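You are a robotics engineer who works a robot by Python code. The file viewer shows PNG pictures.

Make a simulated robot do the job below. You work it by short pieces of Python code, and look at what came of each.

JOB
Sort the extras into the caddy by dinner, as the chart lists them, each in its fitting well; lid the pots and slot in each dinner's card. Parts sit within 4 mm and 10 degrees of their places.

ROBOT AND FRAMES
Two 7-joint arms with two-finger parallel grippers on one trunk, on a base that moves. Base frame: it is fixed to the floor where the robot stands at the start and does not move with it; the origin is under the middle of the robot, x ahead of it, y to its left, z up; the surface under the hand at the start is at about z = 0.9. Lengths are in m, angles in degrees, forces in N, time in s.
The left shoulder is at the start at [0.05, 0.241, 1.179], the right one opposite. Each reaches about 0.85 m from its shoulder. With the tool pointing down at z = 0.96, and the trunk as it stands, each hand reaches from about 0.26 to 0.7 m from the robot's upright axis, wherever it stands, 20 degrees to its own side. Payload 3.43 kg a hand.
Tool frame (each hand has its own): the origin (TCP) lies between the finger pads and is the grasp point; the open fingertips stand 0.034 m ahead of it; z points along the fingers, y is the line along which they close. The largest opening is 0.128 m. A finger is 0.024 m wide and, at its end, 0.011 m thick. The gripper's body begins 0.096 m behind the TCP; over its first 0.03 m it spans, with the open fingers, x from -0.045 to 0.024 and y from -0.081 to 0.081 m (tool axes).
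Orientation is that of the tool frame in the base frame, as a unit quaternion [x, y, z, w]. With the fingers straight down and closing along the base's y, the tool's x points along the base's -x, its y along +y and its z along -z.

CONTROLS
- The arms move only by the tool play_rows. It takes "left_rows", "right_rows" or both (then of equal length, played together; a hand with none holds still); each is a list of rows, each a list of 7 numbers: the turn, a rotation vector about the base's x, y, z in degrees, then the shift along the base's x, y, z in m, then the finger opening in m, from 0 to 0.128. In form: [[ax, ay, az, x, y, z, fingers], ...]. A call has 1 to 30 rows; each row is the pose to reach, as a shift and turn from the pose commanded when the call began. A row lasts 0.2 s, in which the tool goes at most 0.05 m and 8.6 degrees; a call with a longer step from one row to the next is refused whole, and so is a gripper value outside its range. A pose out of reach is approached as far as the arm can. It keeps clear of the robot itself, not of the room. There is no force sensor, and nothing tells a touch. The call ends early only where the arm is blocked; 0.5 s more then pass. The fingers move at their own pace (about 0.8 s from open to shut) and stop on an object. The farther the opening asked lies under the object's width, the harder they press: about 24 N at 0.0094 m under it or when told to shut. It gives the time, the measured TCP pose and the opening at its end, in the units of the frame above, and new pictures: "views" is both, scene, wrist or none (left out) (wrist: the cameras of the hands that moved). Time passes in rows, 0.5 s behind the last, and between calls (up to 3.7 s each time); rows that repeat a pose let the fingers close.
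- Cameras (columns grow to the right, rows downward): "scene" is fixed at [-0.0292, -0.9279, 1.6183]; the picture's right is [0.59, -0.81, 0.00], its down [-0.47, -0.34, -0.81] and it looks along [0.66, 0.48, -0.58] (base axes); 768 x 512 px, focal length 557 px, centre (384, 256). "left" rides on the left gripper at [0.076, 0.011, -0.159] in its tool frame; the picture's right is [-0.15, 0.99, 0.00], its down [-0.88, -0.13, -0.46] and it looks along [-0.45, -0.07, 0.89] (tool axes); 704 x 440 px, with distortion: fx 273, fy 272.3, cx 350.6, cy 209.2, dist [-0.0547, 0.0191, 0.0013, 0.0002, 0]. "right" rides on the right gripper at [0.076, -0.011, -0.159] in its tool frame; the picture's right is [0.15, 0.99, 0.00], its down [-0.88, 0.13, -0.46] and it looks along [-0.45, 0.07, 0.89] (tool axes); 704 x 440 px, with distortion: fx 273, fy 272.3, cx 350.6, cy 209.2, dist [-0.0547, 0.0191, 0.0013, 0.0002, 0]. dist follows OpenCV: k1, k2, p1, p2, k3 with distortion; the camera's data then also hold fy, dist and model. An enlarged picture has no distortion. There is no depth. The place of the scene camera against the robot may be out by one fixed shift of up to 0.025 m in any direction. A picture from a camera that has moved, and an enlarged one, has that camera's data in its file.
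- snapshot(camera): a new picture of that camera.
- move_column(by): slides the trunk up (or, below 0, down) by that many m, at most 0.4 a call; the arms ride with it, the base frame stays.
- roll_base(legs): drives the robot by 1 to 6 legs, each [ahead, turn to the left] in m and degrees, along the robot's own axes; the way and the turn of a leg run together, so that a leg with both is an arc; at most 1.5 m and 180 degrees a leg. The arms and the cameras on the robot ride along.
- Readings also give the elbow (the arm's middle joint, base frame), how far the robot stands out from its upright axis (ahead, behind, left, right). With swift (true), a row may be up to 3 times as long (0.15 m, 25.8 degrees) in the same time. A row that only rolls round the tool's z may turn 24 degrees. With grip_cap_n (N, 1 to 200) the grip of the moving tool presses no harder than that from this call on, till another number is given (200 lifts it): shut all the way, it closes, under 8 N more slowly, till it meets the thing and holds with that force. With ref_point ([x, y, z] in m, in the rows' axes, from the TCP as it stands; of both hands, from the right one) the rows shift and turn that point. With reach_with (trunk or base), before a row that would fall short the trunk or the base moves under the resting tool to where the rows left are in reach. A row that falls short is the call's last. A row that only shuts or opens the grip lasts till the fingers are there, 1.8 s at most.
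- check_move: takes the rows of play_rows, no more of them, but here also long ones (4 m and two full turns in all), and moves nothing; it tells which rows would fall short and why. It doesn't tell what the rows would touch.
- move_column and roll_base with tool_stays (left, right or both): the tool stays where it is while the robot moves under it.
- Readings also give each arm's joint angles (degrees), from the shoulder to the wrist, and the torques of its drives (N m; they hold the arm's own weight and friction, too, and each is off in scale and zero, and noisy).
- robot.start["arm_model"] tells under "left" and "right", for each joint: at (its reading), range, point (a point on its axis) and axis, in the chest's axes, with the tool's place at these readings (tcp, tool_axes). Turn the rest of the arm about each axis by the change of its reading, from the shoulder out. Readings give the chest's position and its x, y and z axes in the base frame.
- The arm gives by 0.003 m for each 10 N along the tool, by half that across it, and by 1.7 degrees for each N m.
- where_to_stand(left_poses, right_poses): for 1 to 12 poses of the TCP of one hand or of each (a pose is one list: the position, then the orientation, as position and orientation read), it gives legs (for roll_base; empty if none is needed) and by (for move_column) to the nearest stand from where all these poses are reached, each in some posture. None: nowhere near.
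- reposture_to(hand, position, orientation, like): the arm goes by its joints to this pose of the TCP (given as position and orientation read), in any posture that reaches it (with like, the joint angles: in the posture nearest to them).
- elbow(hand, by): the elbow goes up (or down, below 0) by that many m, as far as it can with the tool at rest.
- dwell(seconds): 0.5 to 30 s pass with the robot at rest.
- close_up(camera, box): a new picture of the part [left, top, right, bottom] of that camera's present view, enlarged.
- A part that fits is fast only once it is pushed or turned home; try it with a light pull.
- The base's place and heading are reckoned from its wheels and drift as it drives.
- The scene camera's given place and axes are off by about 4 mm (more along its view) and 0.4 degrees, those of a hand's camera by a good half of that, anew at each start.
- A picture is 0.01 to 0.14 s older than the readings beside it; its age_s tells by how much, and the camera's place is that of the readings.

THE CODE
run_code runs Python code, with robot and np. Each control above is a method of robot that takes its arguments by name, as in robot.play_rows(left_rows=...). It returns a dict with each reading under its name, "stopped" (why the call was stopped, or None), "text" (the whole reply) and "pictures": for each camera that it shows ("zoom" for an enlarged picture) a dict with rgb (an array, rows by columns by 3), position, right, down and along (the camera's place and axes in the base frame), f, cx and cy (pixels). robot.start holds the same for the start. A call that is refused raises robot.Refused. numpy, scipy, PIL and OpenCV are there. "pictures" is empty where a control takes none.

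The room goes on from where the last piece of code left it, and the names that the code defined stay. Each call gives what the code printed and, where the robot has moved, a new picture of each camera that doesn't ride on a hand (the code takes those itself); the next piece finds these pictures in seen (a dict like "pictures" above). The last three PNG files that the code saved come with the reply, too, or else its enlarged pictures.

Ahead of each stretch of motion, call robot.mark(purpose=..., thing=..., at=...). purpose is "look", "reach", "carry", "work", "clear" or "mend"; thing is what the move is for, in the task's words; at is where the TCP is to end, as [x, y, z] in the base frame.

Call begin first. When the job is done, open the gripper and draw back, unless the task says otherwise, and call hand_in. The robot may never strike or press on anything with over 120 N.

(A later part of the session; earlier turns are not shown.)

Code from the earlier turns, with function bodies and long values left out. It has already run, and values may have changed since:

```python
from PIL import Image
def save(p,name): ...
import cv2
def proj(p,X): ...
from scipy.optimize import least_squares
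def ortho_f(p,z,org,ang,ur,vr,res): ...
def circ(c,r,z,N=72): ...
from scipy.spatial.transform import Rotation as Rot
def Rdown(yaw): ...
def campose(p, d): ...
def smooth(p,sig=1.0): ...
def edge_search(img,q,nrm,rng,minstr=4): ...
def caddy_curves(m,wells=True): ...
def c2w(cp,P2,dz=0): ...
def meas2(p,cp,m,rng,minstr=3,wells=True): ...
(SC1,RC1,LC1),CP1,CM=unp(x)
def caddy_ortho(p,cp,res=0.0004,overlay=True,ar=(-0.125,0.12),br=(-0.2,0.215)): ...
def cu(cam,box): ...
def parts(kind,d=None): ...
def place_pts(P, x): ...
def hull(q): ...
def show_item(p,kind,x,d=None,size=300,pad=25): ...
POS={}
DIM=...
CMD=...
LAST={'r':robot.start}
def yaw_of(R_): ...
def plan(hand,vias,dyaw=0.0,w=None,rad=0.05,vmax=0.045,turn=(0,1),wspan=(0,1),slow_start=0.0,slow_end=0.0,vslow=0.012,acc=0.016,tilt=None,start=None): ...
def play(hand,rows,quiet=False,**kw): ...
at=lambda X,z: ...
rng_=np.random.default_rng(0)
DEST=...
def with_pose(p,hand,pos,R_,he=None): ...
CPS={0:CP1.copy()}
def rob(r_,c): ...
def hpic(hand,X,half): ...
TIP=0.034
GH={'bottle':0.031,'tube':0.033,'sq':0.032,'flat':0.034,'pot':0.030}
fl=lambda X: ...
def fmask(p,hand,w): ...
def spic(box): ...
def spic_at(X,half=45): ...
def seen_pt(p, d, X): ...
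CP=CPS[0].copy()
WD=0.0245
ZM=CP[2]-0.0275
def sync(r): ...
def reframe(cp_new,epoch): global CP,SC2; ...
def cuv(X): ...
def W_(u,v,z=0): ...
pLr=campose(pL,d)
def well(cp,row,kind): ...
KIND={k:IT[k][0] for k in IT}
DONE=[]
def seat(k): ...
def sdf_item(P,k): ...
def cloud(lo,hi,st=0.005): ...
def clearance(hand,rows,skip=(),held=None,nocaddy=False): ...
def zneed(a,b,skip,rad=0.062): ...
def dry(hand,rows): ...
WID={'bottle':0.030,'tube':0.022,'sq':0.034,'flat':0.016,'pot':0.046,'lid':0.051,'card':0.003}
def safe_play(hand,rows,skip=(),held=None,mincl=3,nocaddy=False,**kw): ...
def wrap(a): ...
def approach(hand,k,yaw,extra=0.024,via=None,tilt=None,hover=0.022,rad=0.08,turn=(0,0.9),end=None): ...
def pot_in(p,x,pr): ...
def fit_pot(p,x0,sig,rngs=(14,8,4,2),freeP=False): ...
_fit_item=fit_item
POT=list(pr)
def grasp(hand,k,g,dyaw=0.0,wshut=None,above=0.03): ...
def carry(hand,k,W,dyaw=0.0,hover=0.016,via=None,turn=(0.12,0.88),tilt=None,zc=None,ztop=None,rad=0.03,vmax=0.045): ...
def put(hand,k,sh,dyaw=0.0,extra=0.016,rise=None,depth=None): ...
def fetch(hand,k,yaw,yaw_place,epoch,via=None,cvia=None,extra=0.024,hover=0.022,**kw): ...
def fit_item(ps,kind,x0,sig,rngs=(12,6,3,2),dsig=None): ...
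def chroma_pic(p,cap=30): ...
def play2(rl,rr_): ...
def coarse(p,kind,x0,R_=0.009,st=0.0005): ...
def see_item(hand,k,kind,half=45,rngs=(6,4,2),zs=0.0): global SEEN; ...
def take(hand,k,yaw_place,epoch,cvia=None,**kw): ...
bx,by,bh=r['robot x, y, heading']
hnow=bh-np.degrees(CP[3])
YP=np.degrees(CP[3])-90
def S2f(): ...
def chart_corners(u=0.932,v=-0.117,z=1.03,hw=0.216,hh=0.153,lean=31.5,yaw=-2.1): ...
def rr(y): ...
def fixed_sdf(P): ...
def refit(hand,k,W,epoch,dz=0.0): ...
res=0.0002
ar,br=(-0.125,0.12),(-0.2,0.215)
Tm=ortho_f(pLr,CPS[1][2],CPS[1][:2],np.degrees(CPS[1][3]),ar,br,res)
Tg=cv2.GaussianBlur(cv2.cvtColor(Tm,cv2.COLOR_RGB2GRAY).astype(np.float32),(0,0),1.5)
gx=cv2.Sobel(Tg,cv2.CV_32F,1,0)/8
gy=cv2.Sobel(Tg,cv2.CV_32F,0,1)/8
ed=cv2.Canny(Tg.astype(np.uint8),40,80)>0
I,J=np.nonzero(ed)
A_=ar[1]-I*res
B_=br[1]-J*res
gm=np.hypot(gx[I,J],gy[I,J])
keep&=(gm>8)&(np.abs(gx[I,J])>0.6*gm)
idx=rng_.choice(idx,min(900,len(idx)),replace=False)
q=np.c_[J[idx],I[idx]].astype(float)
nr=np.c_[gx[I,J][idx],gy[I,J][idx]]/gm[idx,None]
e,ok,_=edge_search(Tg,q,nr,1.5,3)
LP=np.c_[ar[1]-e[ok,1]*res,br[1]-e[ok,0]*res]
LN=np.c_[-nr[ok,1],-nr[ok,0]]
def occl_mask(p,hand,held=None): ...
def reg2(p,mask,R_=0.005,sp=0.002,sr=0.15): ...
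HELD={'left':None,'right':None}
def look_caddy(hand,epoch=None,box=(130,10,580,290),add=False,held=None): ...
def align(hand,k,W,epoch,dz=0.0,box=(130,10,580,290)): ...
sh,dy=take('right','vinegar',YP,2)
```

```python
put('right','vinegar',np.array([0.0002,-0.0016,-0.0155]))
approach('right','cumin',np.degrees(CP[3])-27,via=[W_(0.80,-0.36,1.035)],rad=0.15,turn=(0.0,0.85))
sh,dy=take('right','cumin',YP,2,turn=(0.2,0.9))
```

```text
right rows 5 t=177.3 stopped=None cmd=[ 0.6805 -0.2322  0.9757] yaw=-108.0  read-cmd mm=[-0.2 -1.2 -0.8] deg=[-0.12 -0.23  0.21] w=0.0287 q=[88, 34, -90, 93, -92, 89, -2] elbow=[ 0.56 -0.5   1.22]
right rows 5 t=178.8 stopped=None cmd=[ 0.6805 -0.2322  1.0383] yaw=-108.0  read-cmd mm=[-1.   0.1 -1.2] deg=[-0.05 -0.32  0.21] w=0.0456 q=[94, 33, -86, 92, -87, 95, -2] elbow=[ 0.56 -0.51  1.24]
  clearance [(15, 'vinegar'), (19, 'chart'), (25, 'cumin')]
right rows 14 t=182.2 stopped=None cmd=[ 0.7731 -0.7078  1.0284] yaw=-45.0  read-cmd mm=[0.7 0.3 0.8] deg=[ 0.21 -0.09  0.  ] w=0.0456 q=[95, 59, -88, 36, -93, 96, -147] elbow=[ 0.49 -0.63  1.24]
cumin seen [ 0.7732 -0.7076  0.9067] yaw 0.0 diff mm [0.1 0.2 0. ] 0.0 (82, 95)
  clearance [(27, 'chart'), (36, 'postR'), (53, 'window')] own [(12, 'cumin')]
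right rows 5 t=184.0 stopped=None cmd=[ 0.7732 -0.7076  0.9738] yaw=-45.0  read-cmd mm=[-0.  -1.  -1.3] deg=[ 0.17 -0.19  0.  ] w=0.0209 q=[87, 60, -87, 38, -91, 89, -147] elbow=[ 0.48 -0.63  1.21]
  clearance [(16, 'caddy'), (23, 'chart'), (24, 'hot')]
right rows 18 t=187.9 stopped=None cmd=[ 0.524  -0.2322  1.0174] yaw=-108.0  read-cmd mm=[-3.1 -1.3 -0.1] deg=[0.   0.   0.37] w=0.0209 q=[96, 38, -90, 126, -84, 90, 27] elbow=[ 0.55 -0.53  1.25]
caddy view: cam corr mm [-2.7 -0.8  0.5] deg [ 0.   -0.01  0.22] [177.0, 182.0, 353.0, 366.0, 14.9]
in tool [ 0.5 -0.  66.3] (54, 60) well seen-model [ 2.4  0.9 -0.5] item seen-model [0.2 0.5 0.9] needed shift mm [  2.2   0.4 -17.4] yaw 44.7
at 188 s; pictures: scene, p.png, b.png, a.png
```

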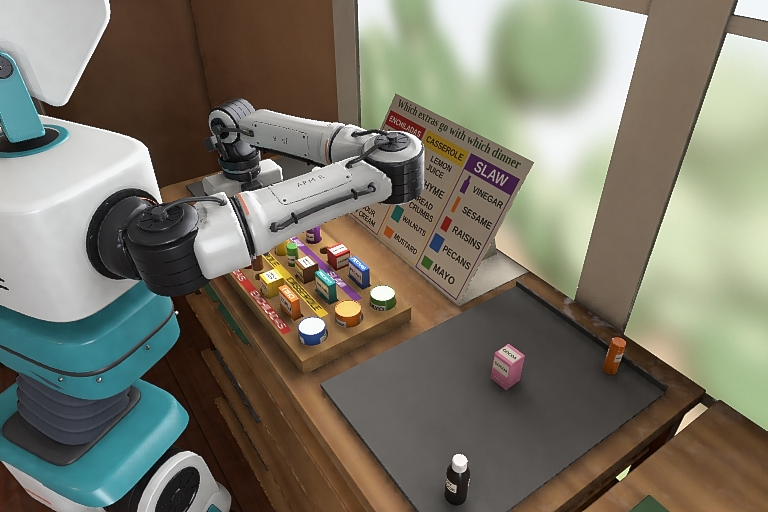

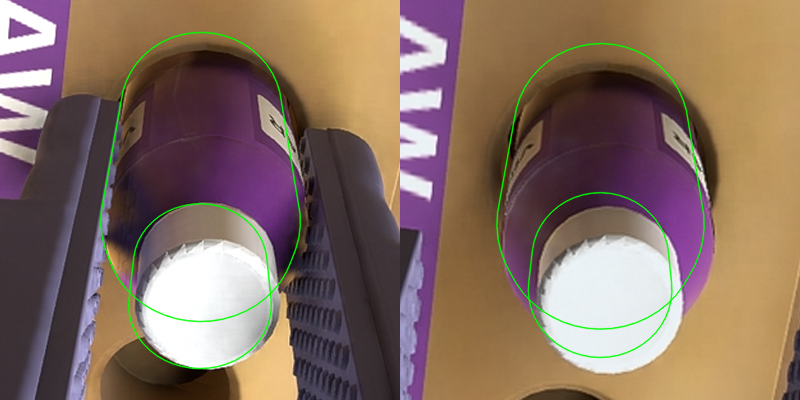

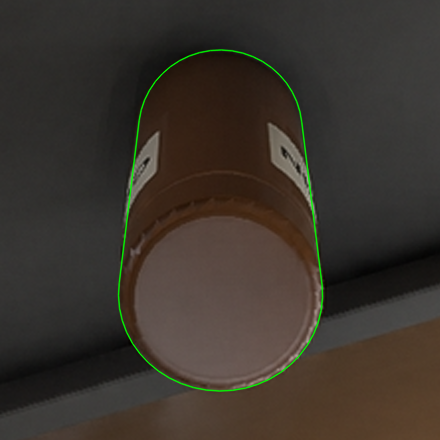

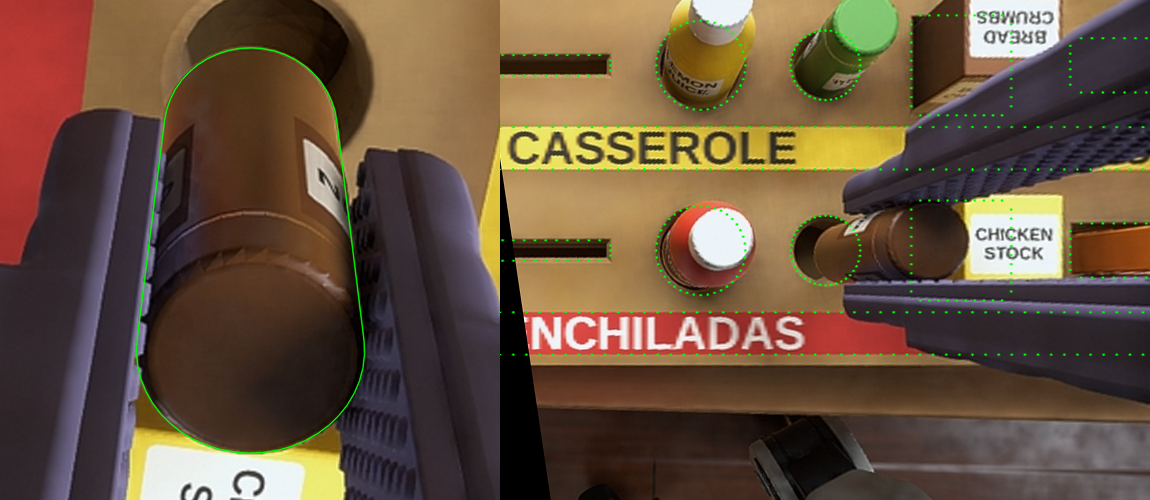

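```python
put('right','cumin',np.array([0.0005,0.0002,-0.0170]))
k='sesame'; c=CMD['right']; yw=np.degrees(CP[3])-38; TL=16.0; tv=TL*np.array([np.sin(np.radians(yw)),-np.cos(np.radians(yw)),0]); Rt=Rot.from_rotvec(tv,degrees=True)*Rdown(yw)
def gpose(x): return at(x,ZM+0.051)-0.018*Rt.apply([0,0,1])
print(Rt.apply([0,0,1]),gpose(POS[k]))
approach('right',k,yw,tilt=tv,end=gpose(POS[k])+[0,0,0.056],via=[W_(0.70,-0.27,1.04)],rad=0.2)
x,im,p=see_item('right',k,'tube',55); Image.fromarray(im).save('b.png')
```

```text
right rows 5 t=189.3 stopped=None cmd=[ 0.5245 -0.232   0.9762] yaw=-108.0  read-cmd mm=[0.2 0.6 0.6] deg=[ 0.07 -0.09  0.37] w=0.0209 q=[92, 38, -94, 126, -90, 86, 26] elbow=[ 0.55 -0.53  1.23]
right rows 5 t=191.0 stopped=None cmd=[ 0.5245 -0.232   1.0235] yaw=-108.0  read-cmd mm=[0.1 0.1 1.1] deg=[ 0.07 -0.09  0.37] w=0.0377 q=[97, 38, -89, 126, -83, 91, 26] elbow=[ 0.55 -0.53  1.25]
[ 0.15400768 -0.22859918 -0.9612617 ] [ 0.70666601 -0.85952506  0.97510179]
  clearance [(15, 'cumin'), (22, 'walnuts'), (23, 'chicken')]
right rows 18 t=195.3 stopped=None cmd=[ 0.7067 -0.8595  1.0311] yaw=-56.0  read-cmd mm=[-0.3  0.  -0.5] deg=[ 0.17 -0.24  0.04] w=0.0451 q=[96, 80, -88, 50, -103, 83, -143] elbow=[ 0.39 -0.69  1.23]
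sesame seen [ 0.7086 -0.8641  0.9067] yaw 0.0 diff mm [-0.8 -0.4  0. ] 0.0 (79, 138)
at 195 s; pictures: scene, p.png, b.png
```

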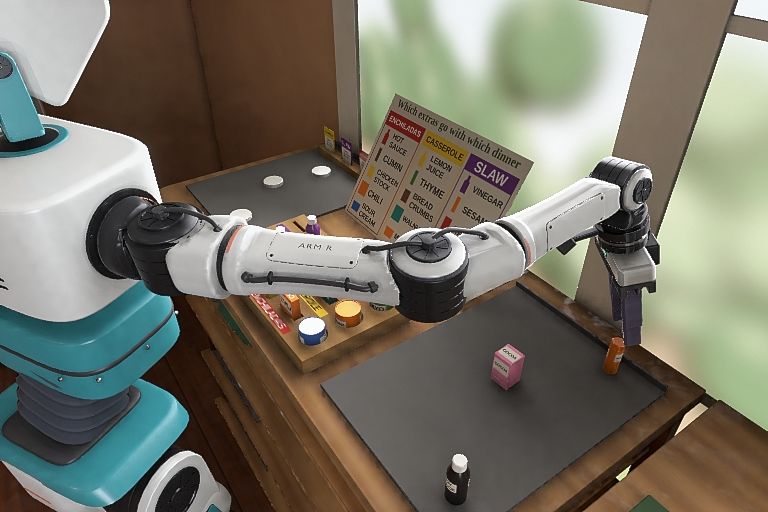

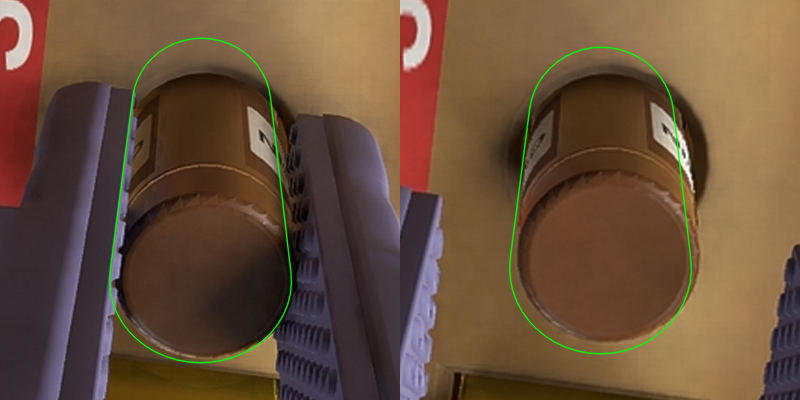

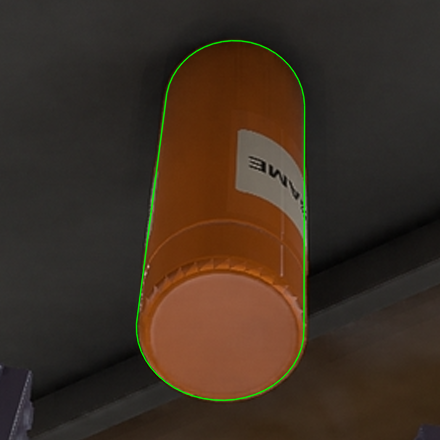

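```python
x2,_,st_=_fit_item([p],'tube',x,[0.003,0.003,0.002,0],(4,2)); print(x2-x,st_)
x=x+(x2-x)*0.6; POS[k]=x; g=gpose(x)+[0,0,x[2]-ZM]
grasp('right',k,g)
W=well(CP,*DEST[k]); carry('right',k,W,wrap(YP-yaw_of(c['R'])),turn=(0.2,0.9))
sh,dy=align('right',k,W,2)
ps=spic_at(W+[0,0,0.03],43); save(ps,'c.png')
```

```text
[-0.00053499  0.00092874  0.00179688  0.        ] (93, 142)
  clearance [(63, 'postR'), (82, 'window'), (132, 'cocoa')] own [(12, 'sesame')]
right rows 5 t=197.1 stopped=None cmd=[ 0.7056 -0.8594  0.976 ] yaw=-56.0  read-cmd mm=[ 0.1  1.5 -1.2] deg=[ 0.17 -0.24  0.04] w=0.0209 q=[87, 81, -90, 52, -98, 74, -141] elbow=[ 0.39 -0.69  1.22]
  clearance [(16, 'caddy'), (24, 'vinegar'), (26, 'raisins')]
right rows 19 t=201.4 stopped=None cmd=[ 0.6664 -0.2734  1.0186] yaw=-108.0  read-cmd mm=[-2.5  0.4 -0.4] deg=[-0.16 -0.18  0.23] w=0.0207 q=[103, 28, -104, 89, -79, 99, -3] elbow=[ 0.56 -0.48  1.28]
caddy view: cam corr mm [-1.  -0.4 -1.3] deg [ 0.02 -0.06  0.13] [118.0, 118.0, 299.0, 337.0, 13.3]
in tool [12.9  0.4 67. ] (55, 72) well seen-model [0.5 0.4 1.4] item seen-model [ 0.1 -1.2  0.3] needed shift mm [  0.4   1.6 -14.9] yaw 33.8
at 201 s; pictures: scene, a.png, c.png
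```

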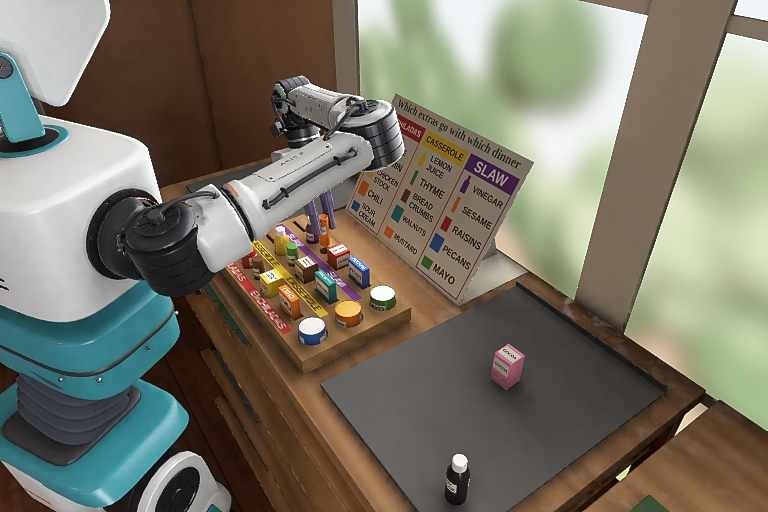

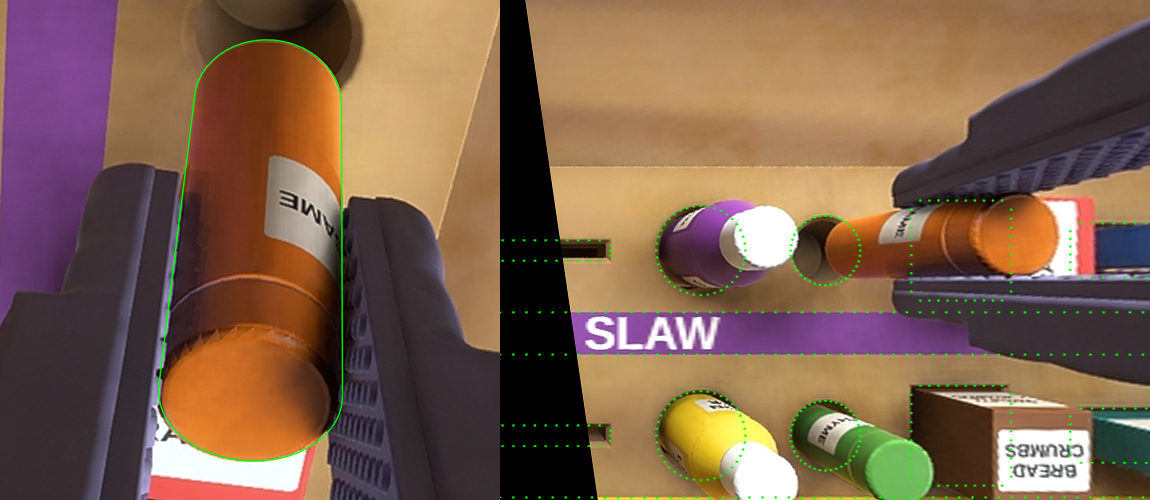

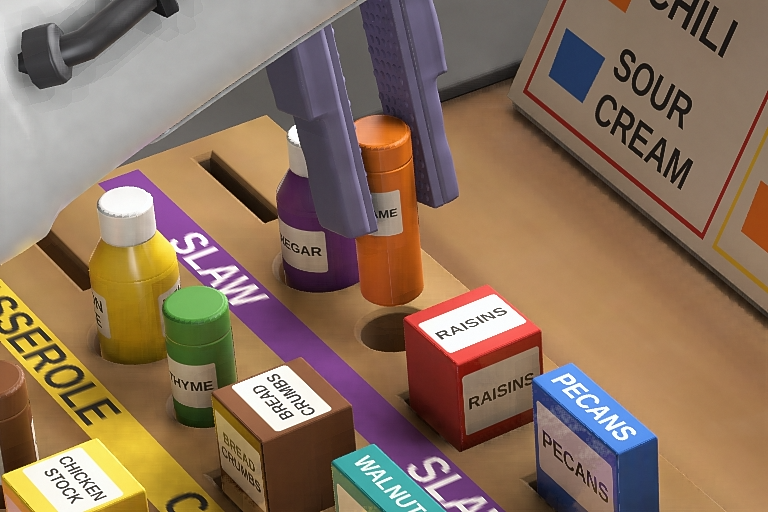

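```python
p,pp,d=look_caddy('right',held=k); ph=hpic('right',POS[k][:3]+[0,0,0.036],60); ph['mask']=fmask(ph,'right',0.0207); ps['mask']=fmask(ps,'right',0.0207)
x0=np.r_[W-sh,0,0,0]
xs,_,st_=_fit_item([ps,campose(ph,d)],'tube',x0,[0.002,0.002,0.002,0,0.01,0.01],(5,3,2)); sh2=W-xs[:3]; print('two cams',(sh2*1000).round(1),np.degrees(xs[4:]).round(1),st_)
Image.fromarray(np.hstack([show_item(ps,'tube',xs,size=440),show_item(campose(ph,d),'tube',xs,size=440)])).save('a.png')
assert np.linalg.norm(sh2-sh)<0.003
sh3=(sh+sh2)/2+[-0.0008,0,0]; print(sh3)
rows=plan('right',[c['p']+sh3*[1,1,0.5],c['p']+sh3-[0,0,WD]],rad=0.003,vmax=0.01); print(clearance('right',rows,[k],nocaddy=True))
put('right',k,sh3,extra=0.014,rise=CP[2]-WD+0.0805+0.004)
```

```text
caddy view: cam corr mm [-1.  -0.4 -1.3] deg [ 0.02 -0.06  0.13] [118.0, 118.0, 297.0, 338.0, 13.3]
two cams [  0.1   0.7 -16.7] [-0.8 -0.5] (107, 132)
[-0.00054967  0.00116424 -0.01584374]
[(12, 'vinegar'), (22, 'raisins'), (39, 'thyme')]
right rows 5 t=202.8 stopped=None cmd=[ 0.6659 -0.2722  0.9786] yaw=-108.0  read-cmd mm=[-0.6 -0.7  1.1] deg=[-0.16 -0.18  0.23] w=0.0207 q=[99, 28, -106, 89, -82, 95, -2] elbow=[ 0.57 -0.48  1.26]
right rows 5 t=204.6 stopped=None cmd=[ 0.6659 -0.2722  1.0423] yaw=-108.0  read-cmd mm=[ 0.8 -0.1  0. ] deg=[-0.   -0.2   0.22] w=0.0361 q=[106, 28, -103, 88, -77, 101, -3] elbow=[ 0.56 -0.48  1.29]
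at 205 s; pictures: scene, a.png, p.png
```

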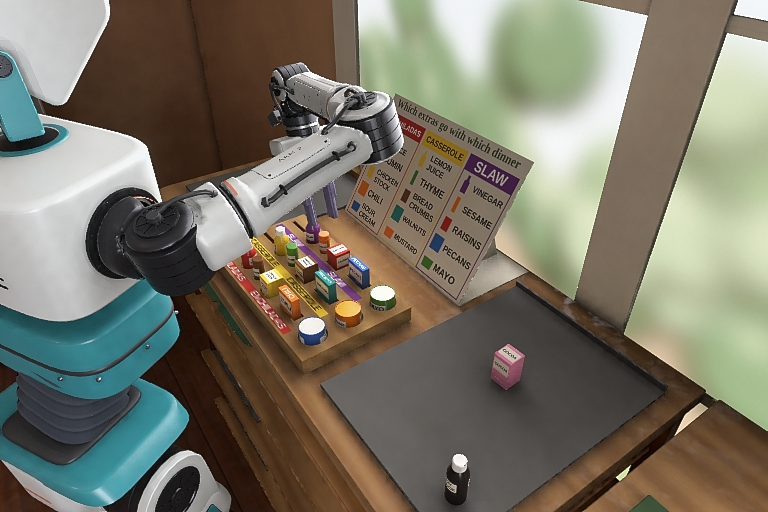

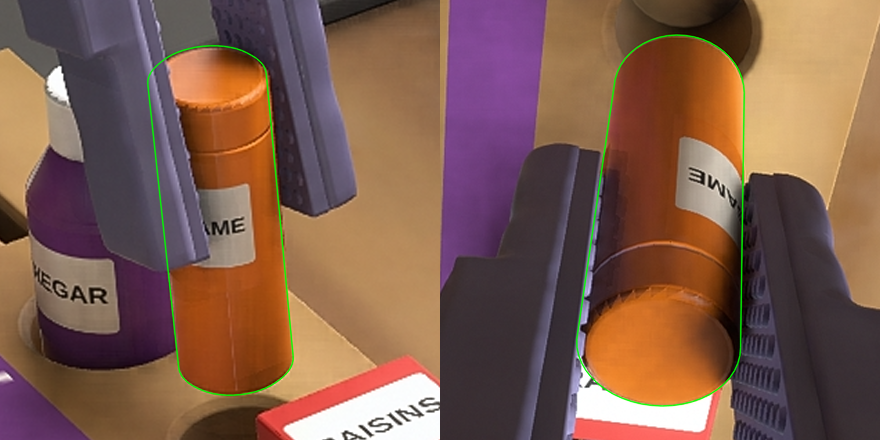

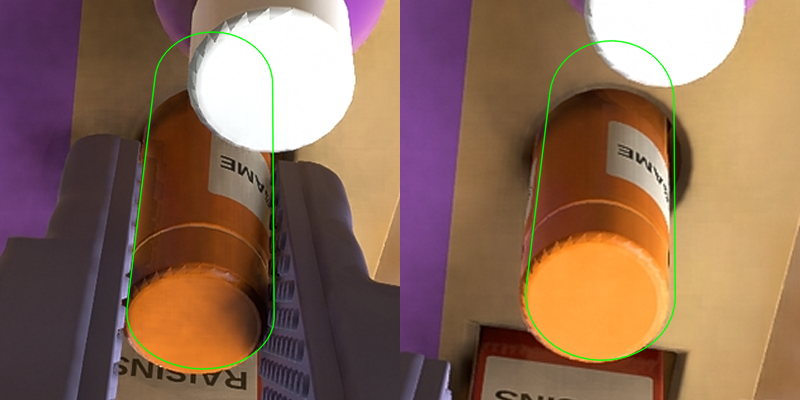

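```python
c=CMD['right']; rest=np.array([bx,by,0])+Rot.from_euler('z',bh,degrees=True).apply([0.338,-0.508,1.055])
tv0=(Rdown(yaw_of(c['R']))*c['R'].inv()).as_rotvec(degrees=True); dyw=25.0
tvn=Rot.from_euler('z',dyw,degrees=True).apply(tv0)
robot.mark(purpose='clear',thing='sesame',at=fl(rest))
safe_play('right',plan('right',[rest],dyw,w=0.06,tilt=tvn,wspan=(0.2,0.9)))
robot.mark(purpose='reach',thing='lid',at=fl(at(POS['lid3'],1.03)))
r=robot.roll_base(legs=[[0.0,float(-23.5-hnow)]]); print(r['text']); sync(r)
save(robot.snapshot(camera='left')['pictures']['left'],'a.png')
```

```text
clearance [(32, 'sesame'), (34, 'vinegar'), (36, 'pecans')]
right rows 11 t=207.6 stopped=None cmd=[ 0.5994 -0.6179  1.055 ] yaw=-83.0  read-cmd mm=[-1.7  0.9  1.1] deg=[ 0.18 -0.31  0.09] w=0.0598 q=[115, 94, -100, 106, -88, 104, -74] elbow=[ 0.32 -0.71  1.21]
clock: 210.4
left_position: [0.682, -0.0165, 1.0303]
left_orientation: [0.534, 0.846, 0.0, 0.0]
left_width: 0.0749
left_joint angles: [102.6, 104.7, -90.5, 125.2, 94.2, -101.3, -2.0]
left_joint torques: [4.92, -2.23, 6.3, 0.35, 0.21, 0.14, -0.29]
left_elbow: [0.5274, 0.2341, 1.2054]
right_position: [0.0869, -0.783, 1.0569]
right_orientation: [0.924, 0.382, 0.003, 0.003]
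right_width: 0.0598
right_joint angles: [114.5, 94.2, -99.4, 105.8, -87.5, 104.5, -74.4]
right_joint torques: [5.19, -5.26, 5.72, 0.74, -0.14, 0.03, 0.13]
right_elbow: [-0.1579, -0.6251, 1.2111]
trunk travel left (down, up): [-0.389, 0.012]
robot x, y, heading: [0.1727, -0.1792, -41.6]
stands out: [0.404, 0.28, 0.603, 0.604]
chest position: [0.1726, -0.1787, 1.2184]
chest axes: [[0.7483, -0.6634, 0.0], [0.6634, 0.7483, -0.0002], [0.0002, 0.0001, 1.0]]
at 210 s; pictures: scene, a.png
```

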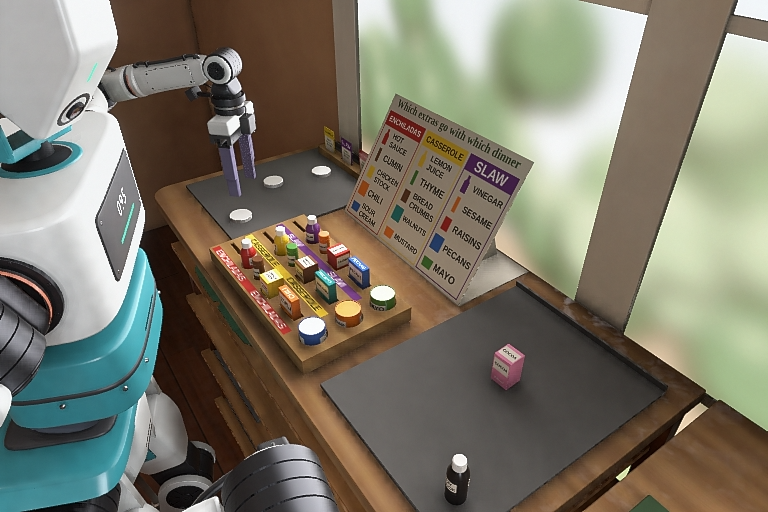

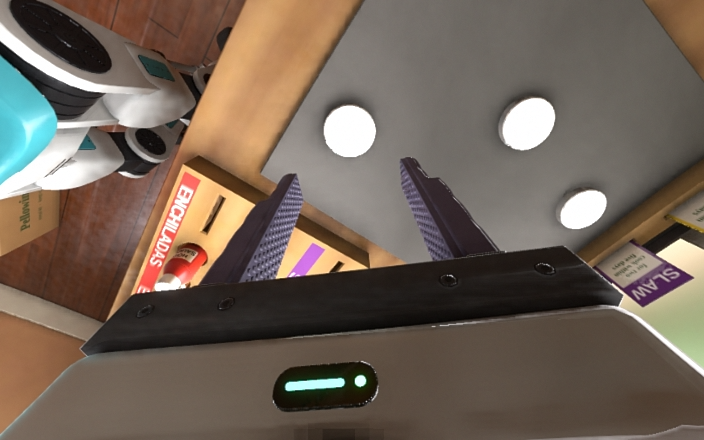

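```python
c=CMD['left']; bx,by,bh=r['robot x, y, heading']
pc=with_pose(cu('left',[110,140,380,300]),'left',c['p'],c['R']); pp,d,st_=reg2(pc,occl_mask(pc,'left'),R_=0.012,sp=0.006,sr=0.3); print((d[:3]*1000).round(1),np.degrees(d[3:]).round(2),st_)
LS_={}
for k in ('lid3','lid1','lid2'):
    ps=spic_at(POS[k][:3],43); xs,_,s1=_fit_item([ps],'lid',coarse(ps,'lid',np.r_[POS[k][:2],ZM,0]),[0.004,0.004,0,0],(5,3,2)); LS_[k]=(ps,xs)
    ph=hpic('left',xs[:3],45); xh,_,s2=_fit_item([ph],'lid',coarse(ph,'lid',xs,0.012),[0.004,0.004,0,0],(5,3,2)); xz,dd,s3=_fit_item([ph],'lid',xh,[0.004,0.004,0.004,0],(3,2))
    print(k,'scene',xs[:3].round(4),s1,'hand',xh[:3].round(4),s2,'diff',((xh-xs)[:2]*1000).round(1),'free z',xz[:3].round(4),s3); LS_[k]+=(ph,xh)
Image.fromarray(np.hstack([show_item(LS_[k][2],'lid',LS_[k][3],size=400) for k in LS_])).save('a.png')
save(spic([200,200,425,375]),'b.png'); Image.fromarray(caddy_ortho(pp,CP)).save('c.png')
```

```text
Traceback (most recent call last):
  File "code73", line 3, in <module>
    pc=with_pose(cu('left',[110,140,380,300]),'left',c['p'],c['R']); pp,d,st_=reg2(pc,occl_mask(pc,'left'),R_=0.012,sp=0.006,sr=0.3); print((d[:3]*1000).round(1),np.degrees(d[3:]).round(2),st_)
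                                                                              ~~~~^^^^^^^^^^^^^^^^^^^^^^^^^^^^^^^^^^^^^^^^^^^^^^^^^^
  File "code66", line 33, in reg2
    q=proj(p,WL[v0]-[a,b,0]).astype(np.float32); s_=np.clip(cv2.remap(Gx,q[None,:,0],q[None,:,1],1)[0]*n0[v0,0]+cv2.remap(Gy,q[None,:,0],q[None,:,1],1)[0]*n0[v0,1],-15,15).mean()
                                                            ~~~~~~~~~^^^^^^^^^^^^^^^^^^^^^^^^^^^^^^
cv2.error: OpenCV(4.12.0) /io/opencv/modules/imgproc/src/imgwarp.cpp:1703: error: (-215:Assertion failed) !_map1.empty() in function 'remap'
at 210 s; pictures: 383_zoom.png
```

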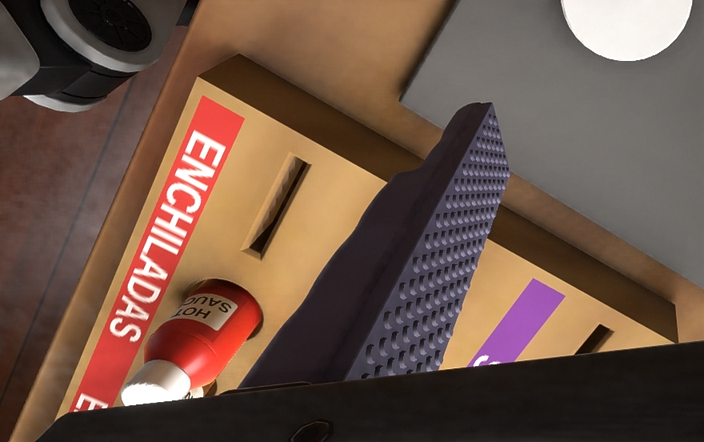

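```python
Pm=np.array([[r_*CM['pitch']+CM['ds']+s_*CM['sw']/2,CM['sb0']] for r_ in(-1,1) for s_ in(-1,1)]); obs=np.array([(202,95),(244,119),(533,278),(565,296)],float)
s=least_squares(lambda y:(proj(pc,c2w(np.r_[y[:2],CP[2],y[2]],Pm))-obs).ravel(),CP[[0,1,3]],x_scale=1e-3); cp=np.r_[s.x[:2],CP[2],s.x[2]]; print(s.fun.round(1))
mk=occl_mask(pc,'left'); P=caddy_curves(CM)[0]
for rng in (4,2,2):
    e,nr,ok=meas2(pc,cp,CM,rng,5,False); i=np.clip(np.round(e).astype(int),0,[703,441]); ok&=~mk[i[:,1],i[:,0]]
    s=least_squares(lambda y:((proj(pc,c2w(np.r_[y[:2],CP[2],y[2]],P))-e)*nr).sum(1)[ok],cp[[0,1,3]],loss='cauchy',f_scale=0.5,x_scale=1e-3); cp=np.r_[s.x[:2],CP[2],s.x[2]]
print((np.abs(s.fun)<1).sum(),ok.sum()); reframe(cp,3); hnow=bh-np.degrees(CP[3]); print('base',cuv([bx,by]),hnow)
LS_={}
for k in ('lid3','lid1','lid2'):
    ps=spic_at(POS[k][:3],43); xs,_,s1=_fit_item([ps],'lid',coarse(ps,'lid',np.r_[POS[k][:2],ZM,0]),[0.004,0.004,0,0],(5,3,2)); LS_[k]=(ps,xs)
    ph=hpic('left',xs[:3],45); xh,_,s2=_fit_item([ph],'lid',coarse(ph,'lid',xs,0.012),[0.004,0.004,0,0],(5,3,2)); xz,dd,s3=_fit_item([ph],'lid',xh,[0.004,0.004,0.004,0],(3,2))
    x2,d2,s4=_fit_item([ph,ps],'lid',xh,[0.004,0.004,0.004,0],(8,4,2),dsig=[0.0005,0.0005,0])
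    print(k,'scene',xs[:3].round(4),s1,'hand',xh[:3].round(4),s2,'diff',((xh-xs)[:2]*1000).round(1),'free z',xz[:3].round(4),s3,'both',x2[:3].round(4),d2.round(4),s4); LS_[k]+=(ph,xh)
Image.fromarray(np.hstack([show_item(LS_[k][2],'lid',LS_[k][3],size=400) for k in LS_])).save('a.png')
save(spic([200,200,425,375]),'b.png')
```

```text
[ 0.6  0.6  1.1  0.1 -1.2 -0.7 -0.7 -0.7]
72 81
reframe mm [1.4 3.1 0. ] deg 0.66
base [ 0.21512722 -0.11610869] -24.22609722414427
lid3 scene [0.6748 0.0024 0.9068] (86, 88) hand [0.6753 0.0024 0.9068] (151, 182) diff [0.5 0.1] free z [0.6753 0.0027 0.9078] (172, 178) both [0.6753 0.0025 0.9066] [0.0256 0.01   0.    ] (252, 268)
lid1 scene [0.84   0.0628 0.9068] (76, 77) hand [0.8411 0.063  0.9068] (124, 197) diff [1.1 0.2] free z [0.8401 0.0631 0.9086] (200, 204) both [0.8415 0.0631 0.9063] [0.0257 0.0103 0.    ] (241, 277)
lid2 scene [ 0.9563 -0.0001  0.9068] (65, 67) hand [ 0.9586 -0.0002  0.9068] (91, 145) diff [ 2.4 -0.2] free z [0.9555 0.0005 0.9095] (152, 156) both [ 0.9585 -0.0001  0.9064] [0.0256 0.0105 0.    ] (171, 202)
at 210 s; pictures: a.png, b.png
```

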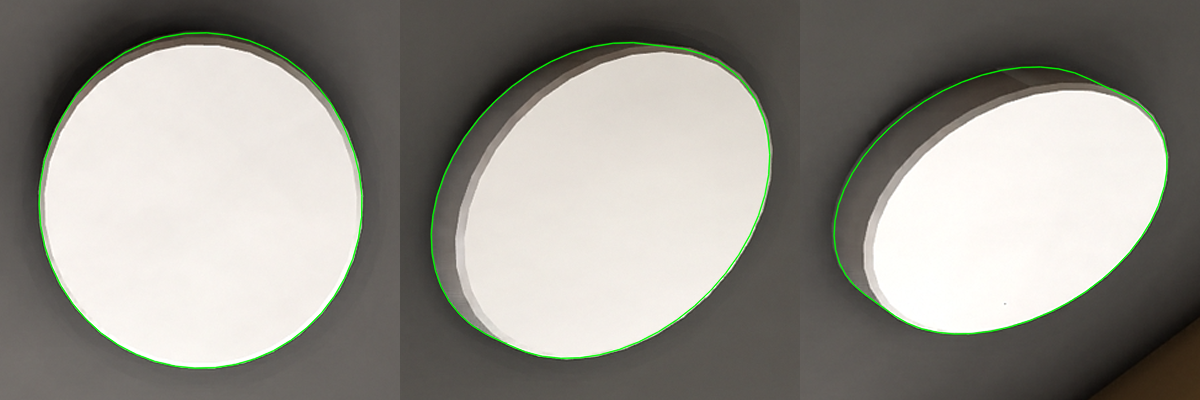

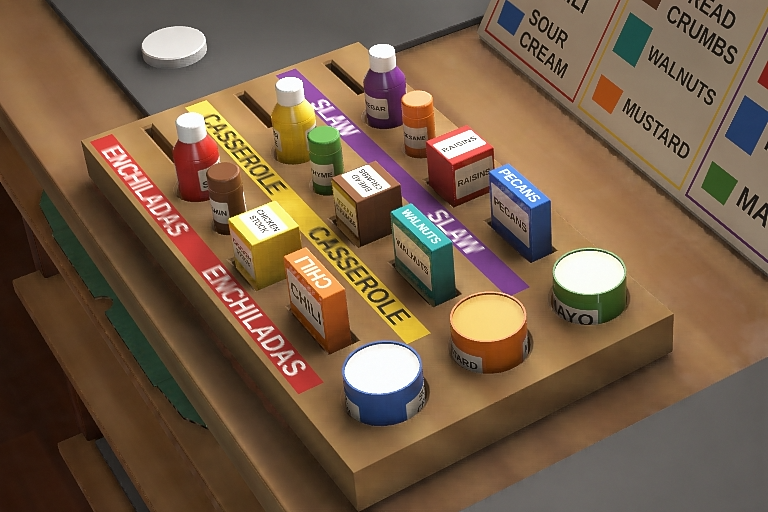

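```python
DIM['lid']=[0.0256,0.0101,0]; WID['lid']=0.0512; GH['lid']=0.002
for k in LS_: POS[k]=np.r_[(LS_[k][1][:2]+LS_[k][3][:2])/2,0.9066,0]
ps=spic([285,275,414,361]); PT={}
for k in ('sour','mustard','mayo'):
    x,pr,st_=fit_pot(ps,POS[k],[0.002,0.002,0,0],(6,4,2)); PT[k]=x; print(k,'scene: off well mm',((x-np.r_[well(CP,*DEST[k]),0])[:2]*1000).round(1),st_)
k='lid3'; POS[k][:2]=LS_[k][3][:2]
r=grasp('left',k,at(POS[k],0.9066+GH['lid']+TIP))
pg=spic_at(POS[k][:3],43); Image.fromarray(show_item(pg,'lid',POS[k],size=500,pad=60)).save('b.png')
ZP=CP[2]-WD+DIM['pot'][1]
W=well(CP,*DEST['sour']); r=carry('left',k,W,hover=0.014,ztop=ZP)
save(robot.snapshot(camera='left')['pictures']['left'],'a.png')
save(spic_at(at(W,ZP+0.01),43),'c.png')
```

```text
sour scene: off well mm [0.6 0.2] (90, 101)
mustard scene: off well mm [0.2 0. ] (33, 90)
mayo scene: off well mm [-0.1 -1.3] (40, 93)
  clearance [(68, 'caddy'), (98, 'lid1'), (144, 'lemon')] own [(12, 'lid3')]
left rows 7 t=212.6 stopped=None cmd=[0.6753 0.0024 0.9426] yaw=-64.5  read-cmd mm=[ 1.4  1.  -0.2] deg=[0. 0. 0.] w=0.0496 q=[97, 110, -104, 126, 84, -85, -6] elbow=[0.51 0.25 1.2 ]
  clearance [(14, 'hot'), (14, 'lemon'), (14, 'sour')]
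left rows 16 t=216.2 stopped=None cmd=[ 0.4636 -0.4245  1.0053] yaw=-64.5  read-cmd mm=[ 1.8  1.  -0.5] deg=[0. 0. 0.] w=0.0496 q=[96, 17, -93, 105, 96, -87, 65] elbow=[ 0.64 -0.18  1.25]
at 216 s; pictures: scene, b.png, a.png, c.png
```

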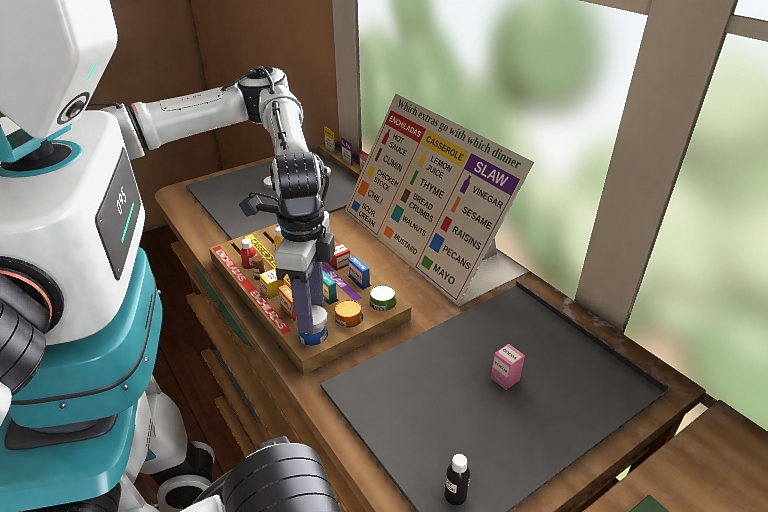

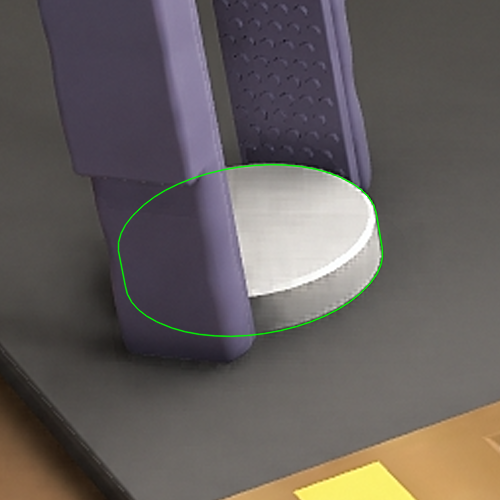

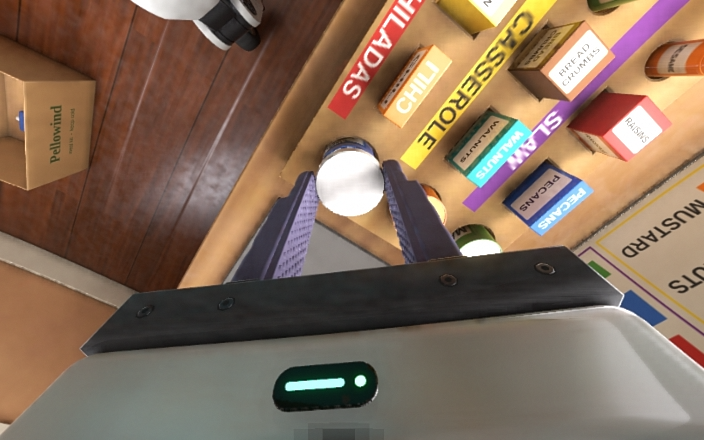

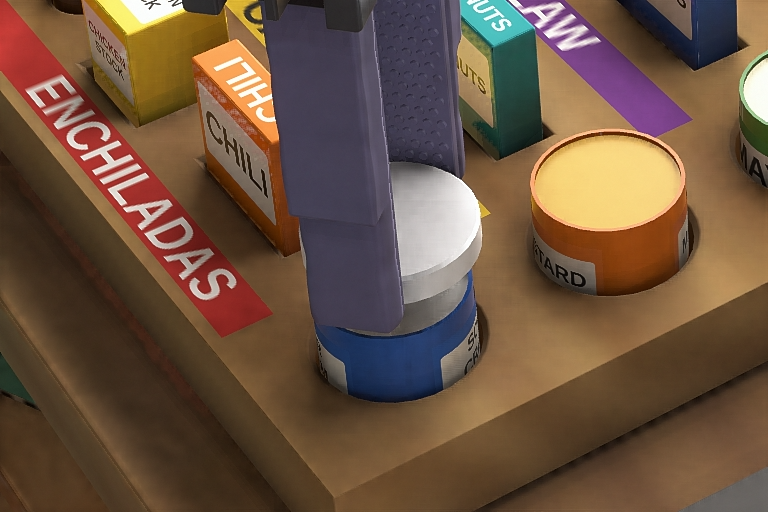

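```python
c=CMD['left']; p,pp,d=look_caddy('left',box=(250,0,690,275),held=k)
def fit_rim(pics,x0,sig,masks):
    h=DIM['pot'][1]; x=np.array(x0[:3],float); a=np.linspace(0,2*np.pi,160,endpoint=False); U=np.c_[np.cos(a),np.sin(a),0*a]; Tn=np.c_[-np.sin(a),np.cos(a),0*a]
    for rng in (3,2,1.5,1.5):
        E=[]
        for p_,mk in zip(pics,masks):
            for rad in (0.023,POT[0]):
                W_3=x+U*rad+[0,0,h]; q=proj(p_,W_3); tt=proj(p_,W_3+Tn*1e-4)-q; tt/=np.linalg.norm(tt,axis=1)[:,None]; nr=np.c_[-tt[:,1],tt[:,0]]
                e,ok,_=edge_search(smooth(p_,0.7),q,nr,rng,4); i=np.clip(np.round(q).astype(int),0,np.array(p_['rgb'].shape[1::-1])-1)
                if mk is not None: ok&=~mk[i[:,1],i[:,0]]
                E.append((p_,rad,e,nr,ok))
        f=lambda y: np.r_[np.concatenate([rob(((proj(p_,y+U*rad+[0,0,h])-e)*nr).sum(1)[ok],0.6) for p_,rad,e,nr,ok in E]),(y-x0[:3])/sig]
        s=least_squares(f,x,x_scale=1e-3); x=s.x
    return x,(int((np.abs(s.fun)<1).sum()),len(s.fun))
def draw_rim(p_,x,size=420,extra=None):
    h=DIM['pot'][1]; cc=proj(p_,x+[0,0,h])[0]; rr0=np.abs(proj(p_,circ(x,0.023,x[2]+h))-cc).max()*1.45; s_=size/2/rr0; M=np.array([[s_,0,size/2-s_*cc[0]],[0,s_,size/2-s_*cc[1]]]); im=cv2.warpAffine(p_['rgb'],M,(size,size),flags=cv2.INTER_CUBIC)
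    for rad in (0.023,POT[0]):
        for q in proj(p_,circ(x,rad,x[2]+h,60))*s_+M[:,2]: cv2.circle(im,tuple(np.round(q*16).astype(int).tolist()),12,(0,255,0),-1,cv2.LINE_AA,4)
    if extra is not None: cv2.polylines(im,[np.round((hull(proj(p_,place_pts(parts('lid')[0],extra)))[0]*s_+M[:,2])*16).astype(np.int32)],True,(255,0,255),1,cv2.LINE_AA,4)
    return im
def lid_mask(p_,x,w):
    m=fmask(p_,'left',w).astype(np.uint8); cv2.fillConvexPoly(m,np.round(hull(proj(p_,place_pts(parts('lid')[0]*[1.04,1.04,1],x)))[0]).astype(np.int32),1); return cv2.dilate(m,np.ones((5,5)))>0
PS_POTS=ps
def lid_align(k,pot,d):
    c=CMD['left']; W=well(CP,*DEST[pot]); w=LAST['r']['left_width']
    ph=campose(hpic('left',at(W,ZP+0.012),60),d); ph['mask']=fmask(hpic('left',at(W,ZP+0.012),60),'left',w)
    pn=spic_at(at(W,ZP+0.01),43); x0=np.r_[Rot.from_rotvec(d[3:]).apply(POS[k][:3]-ph['position']+d[:3])+ph['position'],0,0,0]
    keep=c['p'].copy(); c['p']=keep+(x0[:3]-POS[k][:3]); pn['mask']=fmask(pn,'left',w)
    xl,_,s1=_fit_item([ph,pn],'lid',np.r_[coarse(ph,'lid',x0[:4],0.003),0,0],[0.002,0.002,0.002,0,0.02,0.02],(5,3,2))
    out=[]
    for o in [(0,0)]+[(0.001*np.cos(a),0.001*np.sin(a)) for a in np.arange(6)*np.pi/3]:
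        out.append(fit_rim([ph,PS_POTS],W-[o[0],o[1],WD],np.array([0.002,0.002,0.001]),[lid_mask(ph,xl,w),None]))
    c['p']=keep; xp,s2=max(out,key=lambda o:o[1][0])
    print('lid',xl[:3].round(4),'tilt',np.degrees(xl[4:]).round(1),s1,'vs grip model',((xl-x0)[:3]*1000).round(1),'pot off well',((xp-W+[0,0,WD])*1000).round(1),s2)
    sh=xp+[0,0,DIM['pot'][1]]-xl[:3]; print('shift to rim mm',(sh*1000).round(1))
    Image.fromarray(np.hstack([draw_rim(ph,xp,extra=xl),draw_rim(pn,xp,extra=xl),draw_rim(PS_POTS,xp)])).save('a.png'); return sh,xp,xl
sh,xp,xl=lid_align(k,'sour',d)
```

```text
caddy view: cam corr mm [ 1.3 -0.1 -1.8] deg [0.01 0.07 0.05] [138.0, 142.0, 392.0, 471.0, 14.7]
lid [ 0.465  -0.425   0.9686] tilt [-0.9  0.3] (155, 178) vs grip model [ 0.3 -0.4  1.1] pot off well [ 0.3 -0.1  0.2] (315, 327)
shift to rim mm [ -1.1   0.3 -13. ]
at 216 s; pictures: a.png
```

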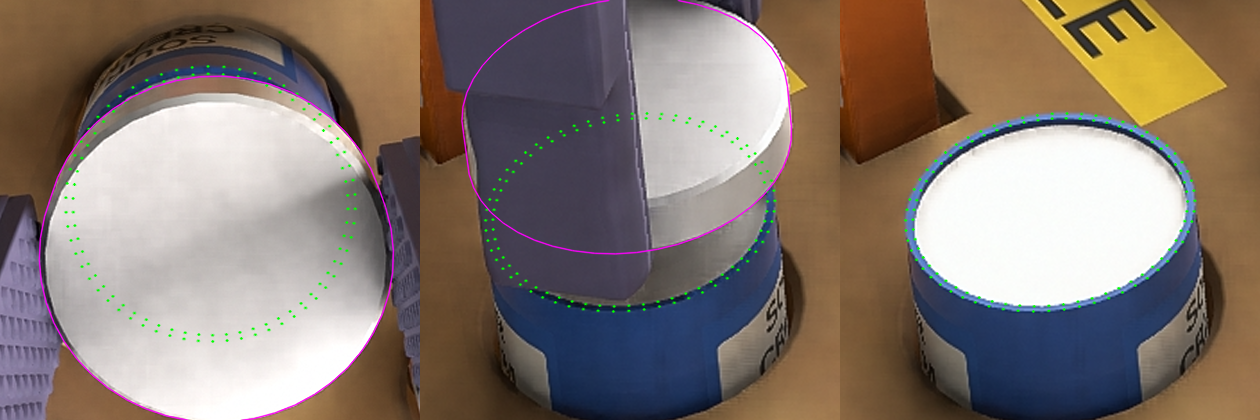

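```python
def lid_state(k,xp,name='a.png',hand_cam=True):
    c=CMD['left']; w=LAST['r']['left_width']; pn=spic_at(xp+[0,0,0.04],43); keep=c['p'].copy(); c['p']=np.array(LAST['r']['left_position']); pn['mask']=fmask(pn,'left',w); c['p']=keep
    out=[]
    for dz in np.arange(-0.010,0.008,0.002):
        x,_,s1=_fit_item([pn],'lid',np.r_[xp+[0,0,DIM['pot'][1]+dz],0],[0.0004,0.0004,0.002,0],(3,2)); out.append((s1[0],x,s1))
    _,x,s1=max(out,key=lambda o:o[0]); print('lid top above the pot rim (as first seen) mm %.1f'%((x[2]+0.0101-xp[2]-DIM['pot'][1])*1000),'xy',((x[:2]-xp[:2])*1000).round(1),s1)
    im=np.hstack([draw_rim(pn,xp,600,extra=x),cv2.resize(pn['rgb'][106:406,234:534],(600,600),interpolation=cv2.INTER_CUBIC)]); Image.fromarray(im).save(name); return x
tq0=np.array(LAST['r']['left_joint torques'])
c=CMD['left']; on=c['p']+[-0.0010,0.0003,-0.013-0.008]
robot.mark(purpose='carry',thing='lid of the sour cream',at=fl(on))
r=play('left',plan('left',[c['p']+[-0.001,0.0003,-0.006],on],rad=0.002,vmax=0.006)); x1=lid_state(k,xp,'a.png'); print(np.array(r['left_joint torques'])-tq0)
robot.mark(purpose='work',thing='lid of the sour cream',at=fl(on))
r=play('left',[[0,0,0,0,0,-0.003,c['w']],[0,0,0,0,0,-0.006,c['w']],[0,0,0,0,0,-0.007,c['w']]]); x2=lid_state(k,xp,'b.png'); print(np.array(r['left_joint torques'])-tq0)
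```

```text
left rows 4 t=217.5 stopped=None cmd=[ 0.4626 -0.4242  0.9843] yaw=-64.5  read-cmd mm=[ 1.   0.1 -0.7] deg=[0. 0. 0.] w=0.0496 q=[96, 16, -95, 105, 94, -85, 65] elbow=[ 0.64 -0.18  1.25]
lid top above the pot rim (as first seen) mm 1.5 xy [ 0.1 -0.1] (38, 39)
[ 0.26 -0.31 -0.02  0.18 -0.05 -0.04  0.02]
left rows 3 t=218.4 stopped=None cmd=[ 0.4626 -0.4242  0.9773] yaw=-64.5  read-cmd mm=[0.8 0.2 6.2] deg=[-0.06 -0.1   0.  ] w=0.0496 q=[96, 16, -95, 105, 94, -85, 65] elbow=[ 0.64 -0.18  1.25]
lid top above the pot rim (as first seen) mm 1.4 xy [-0.   0.1] (39, 40)
[-5.09 -1.6  -4.54 -0.44 -0.51  0.6  -0.02]
at 218 s; pictures: scene, a.png, b.png
```

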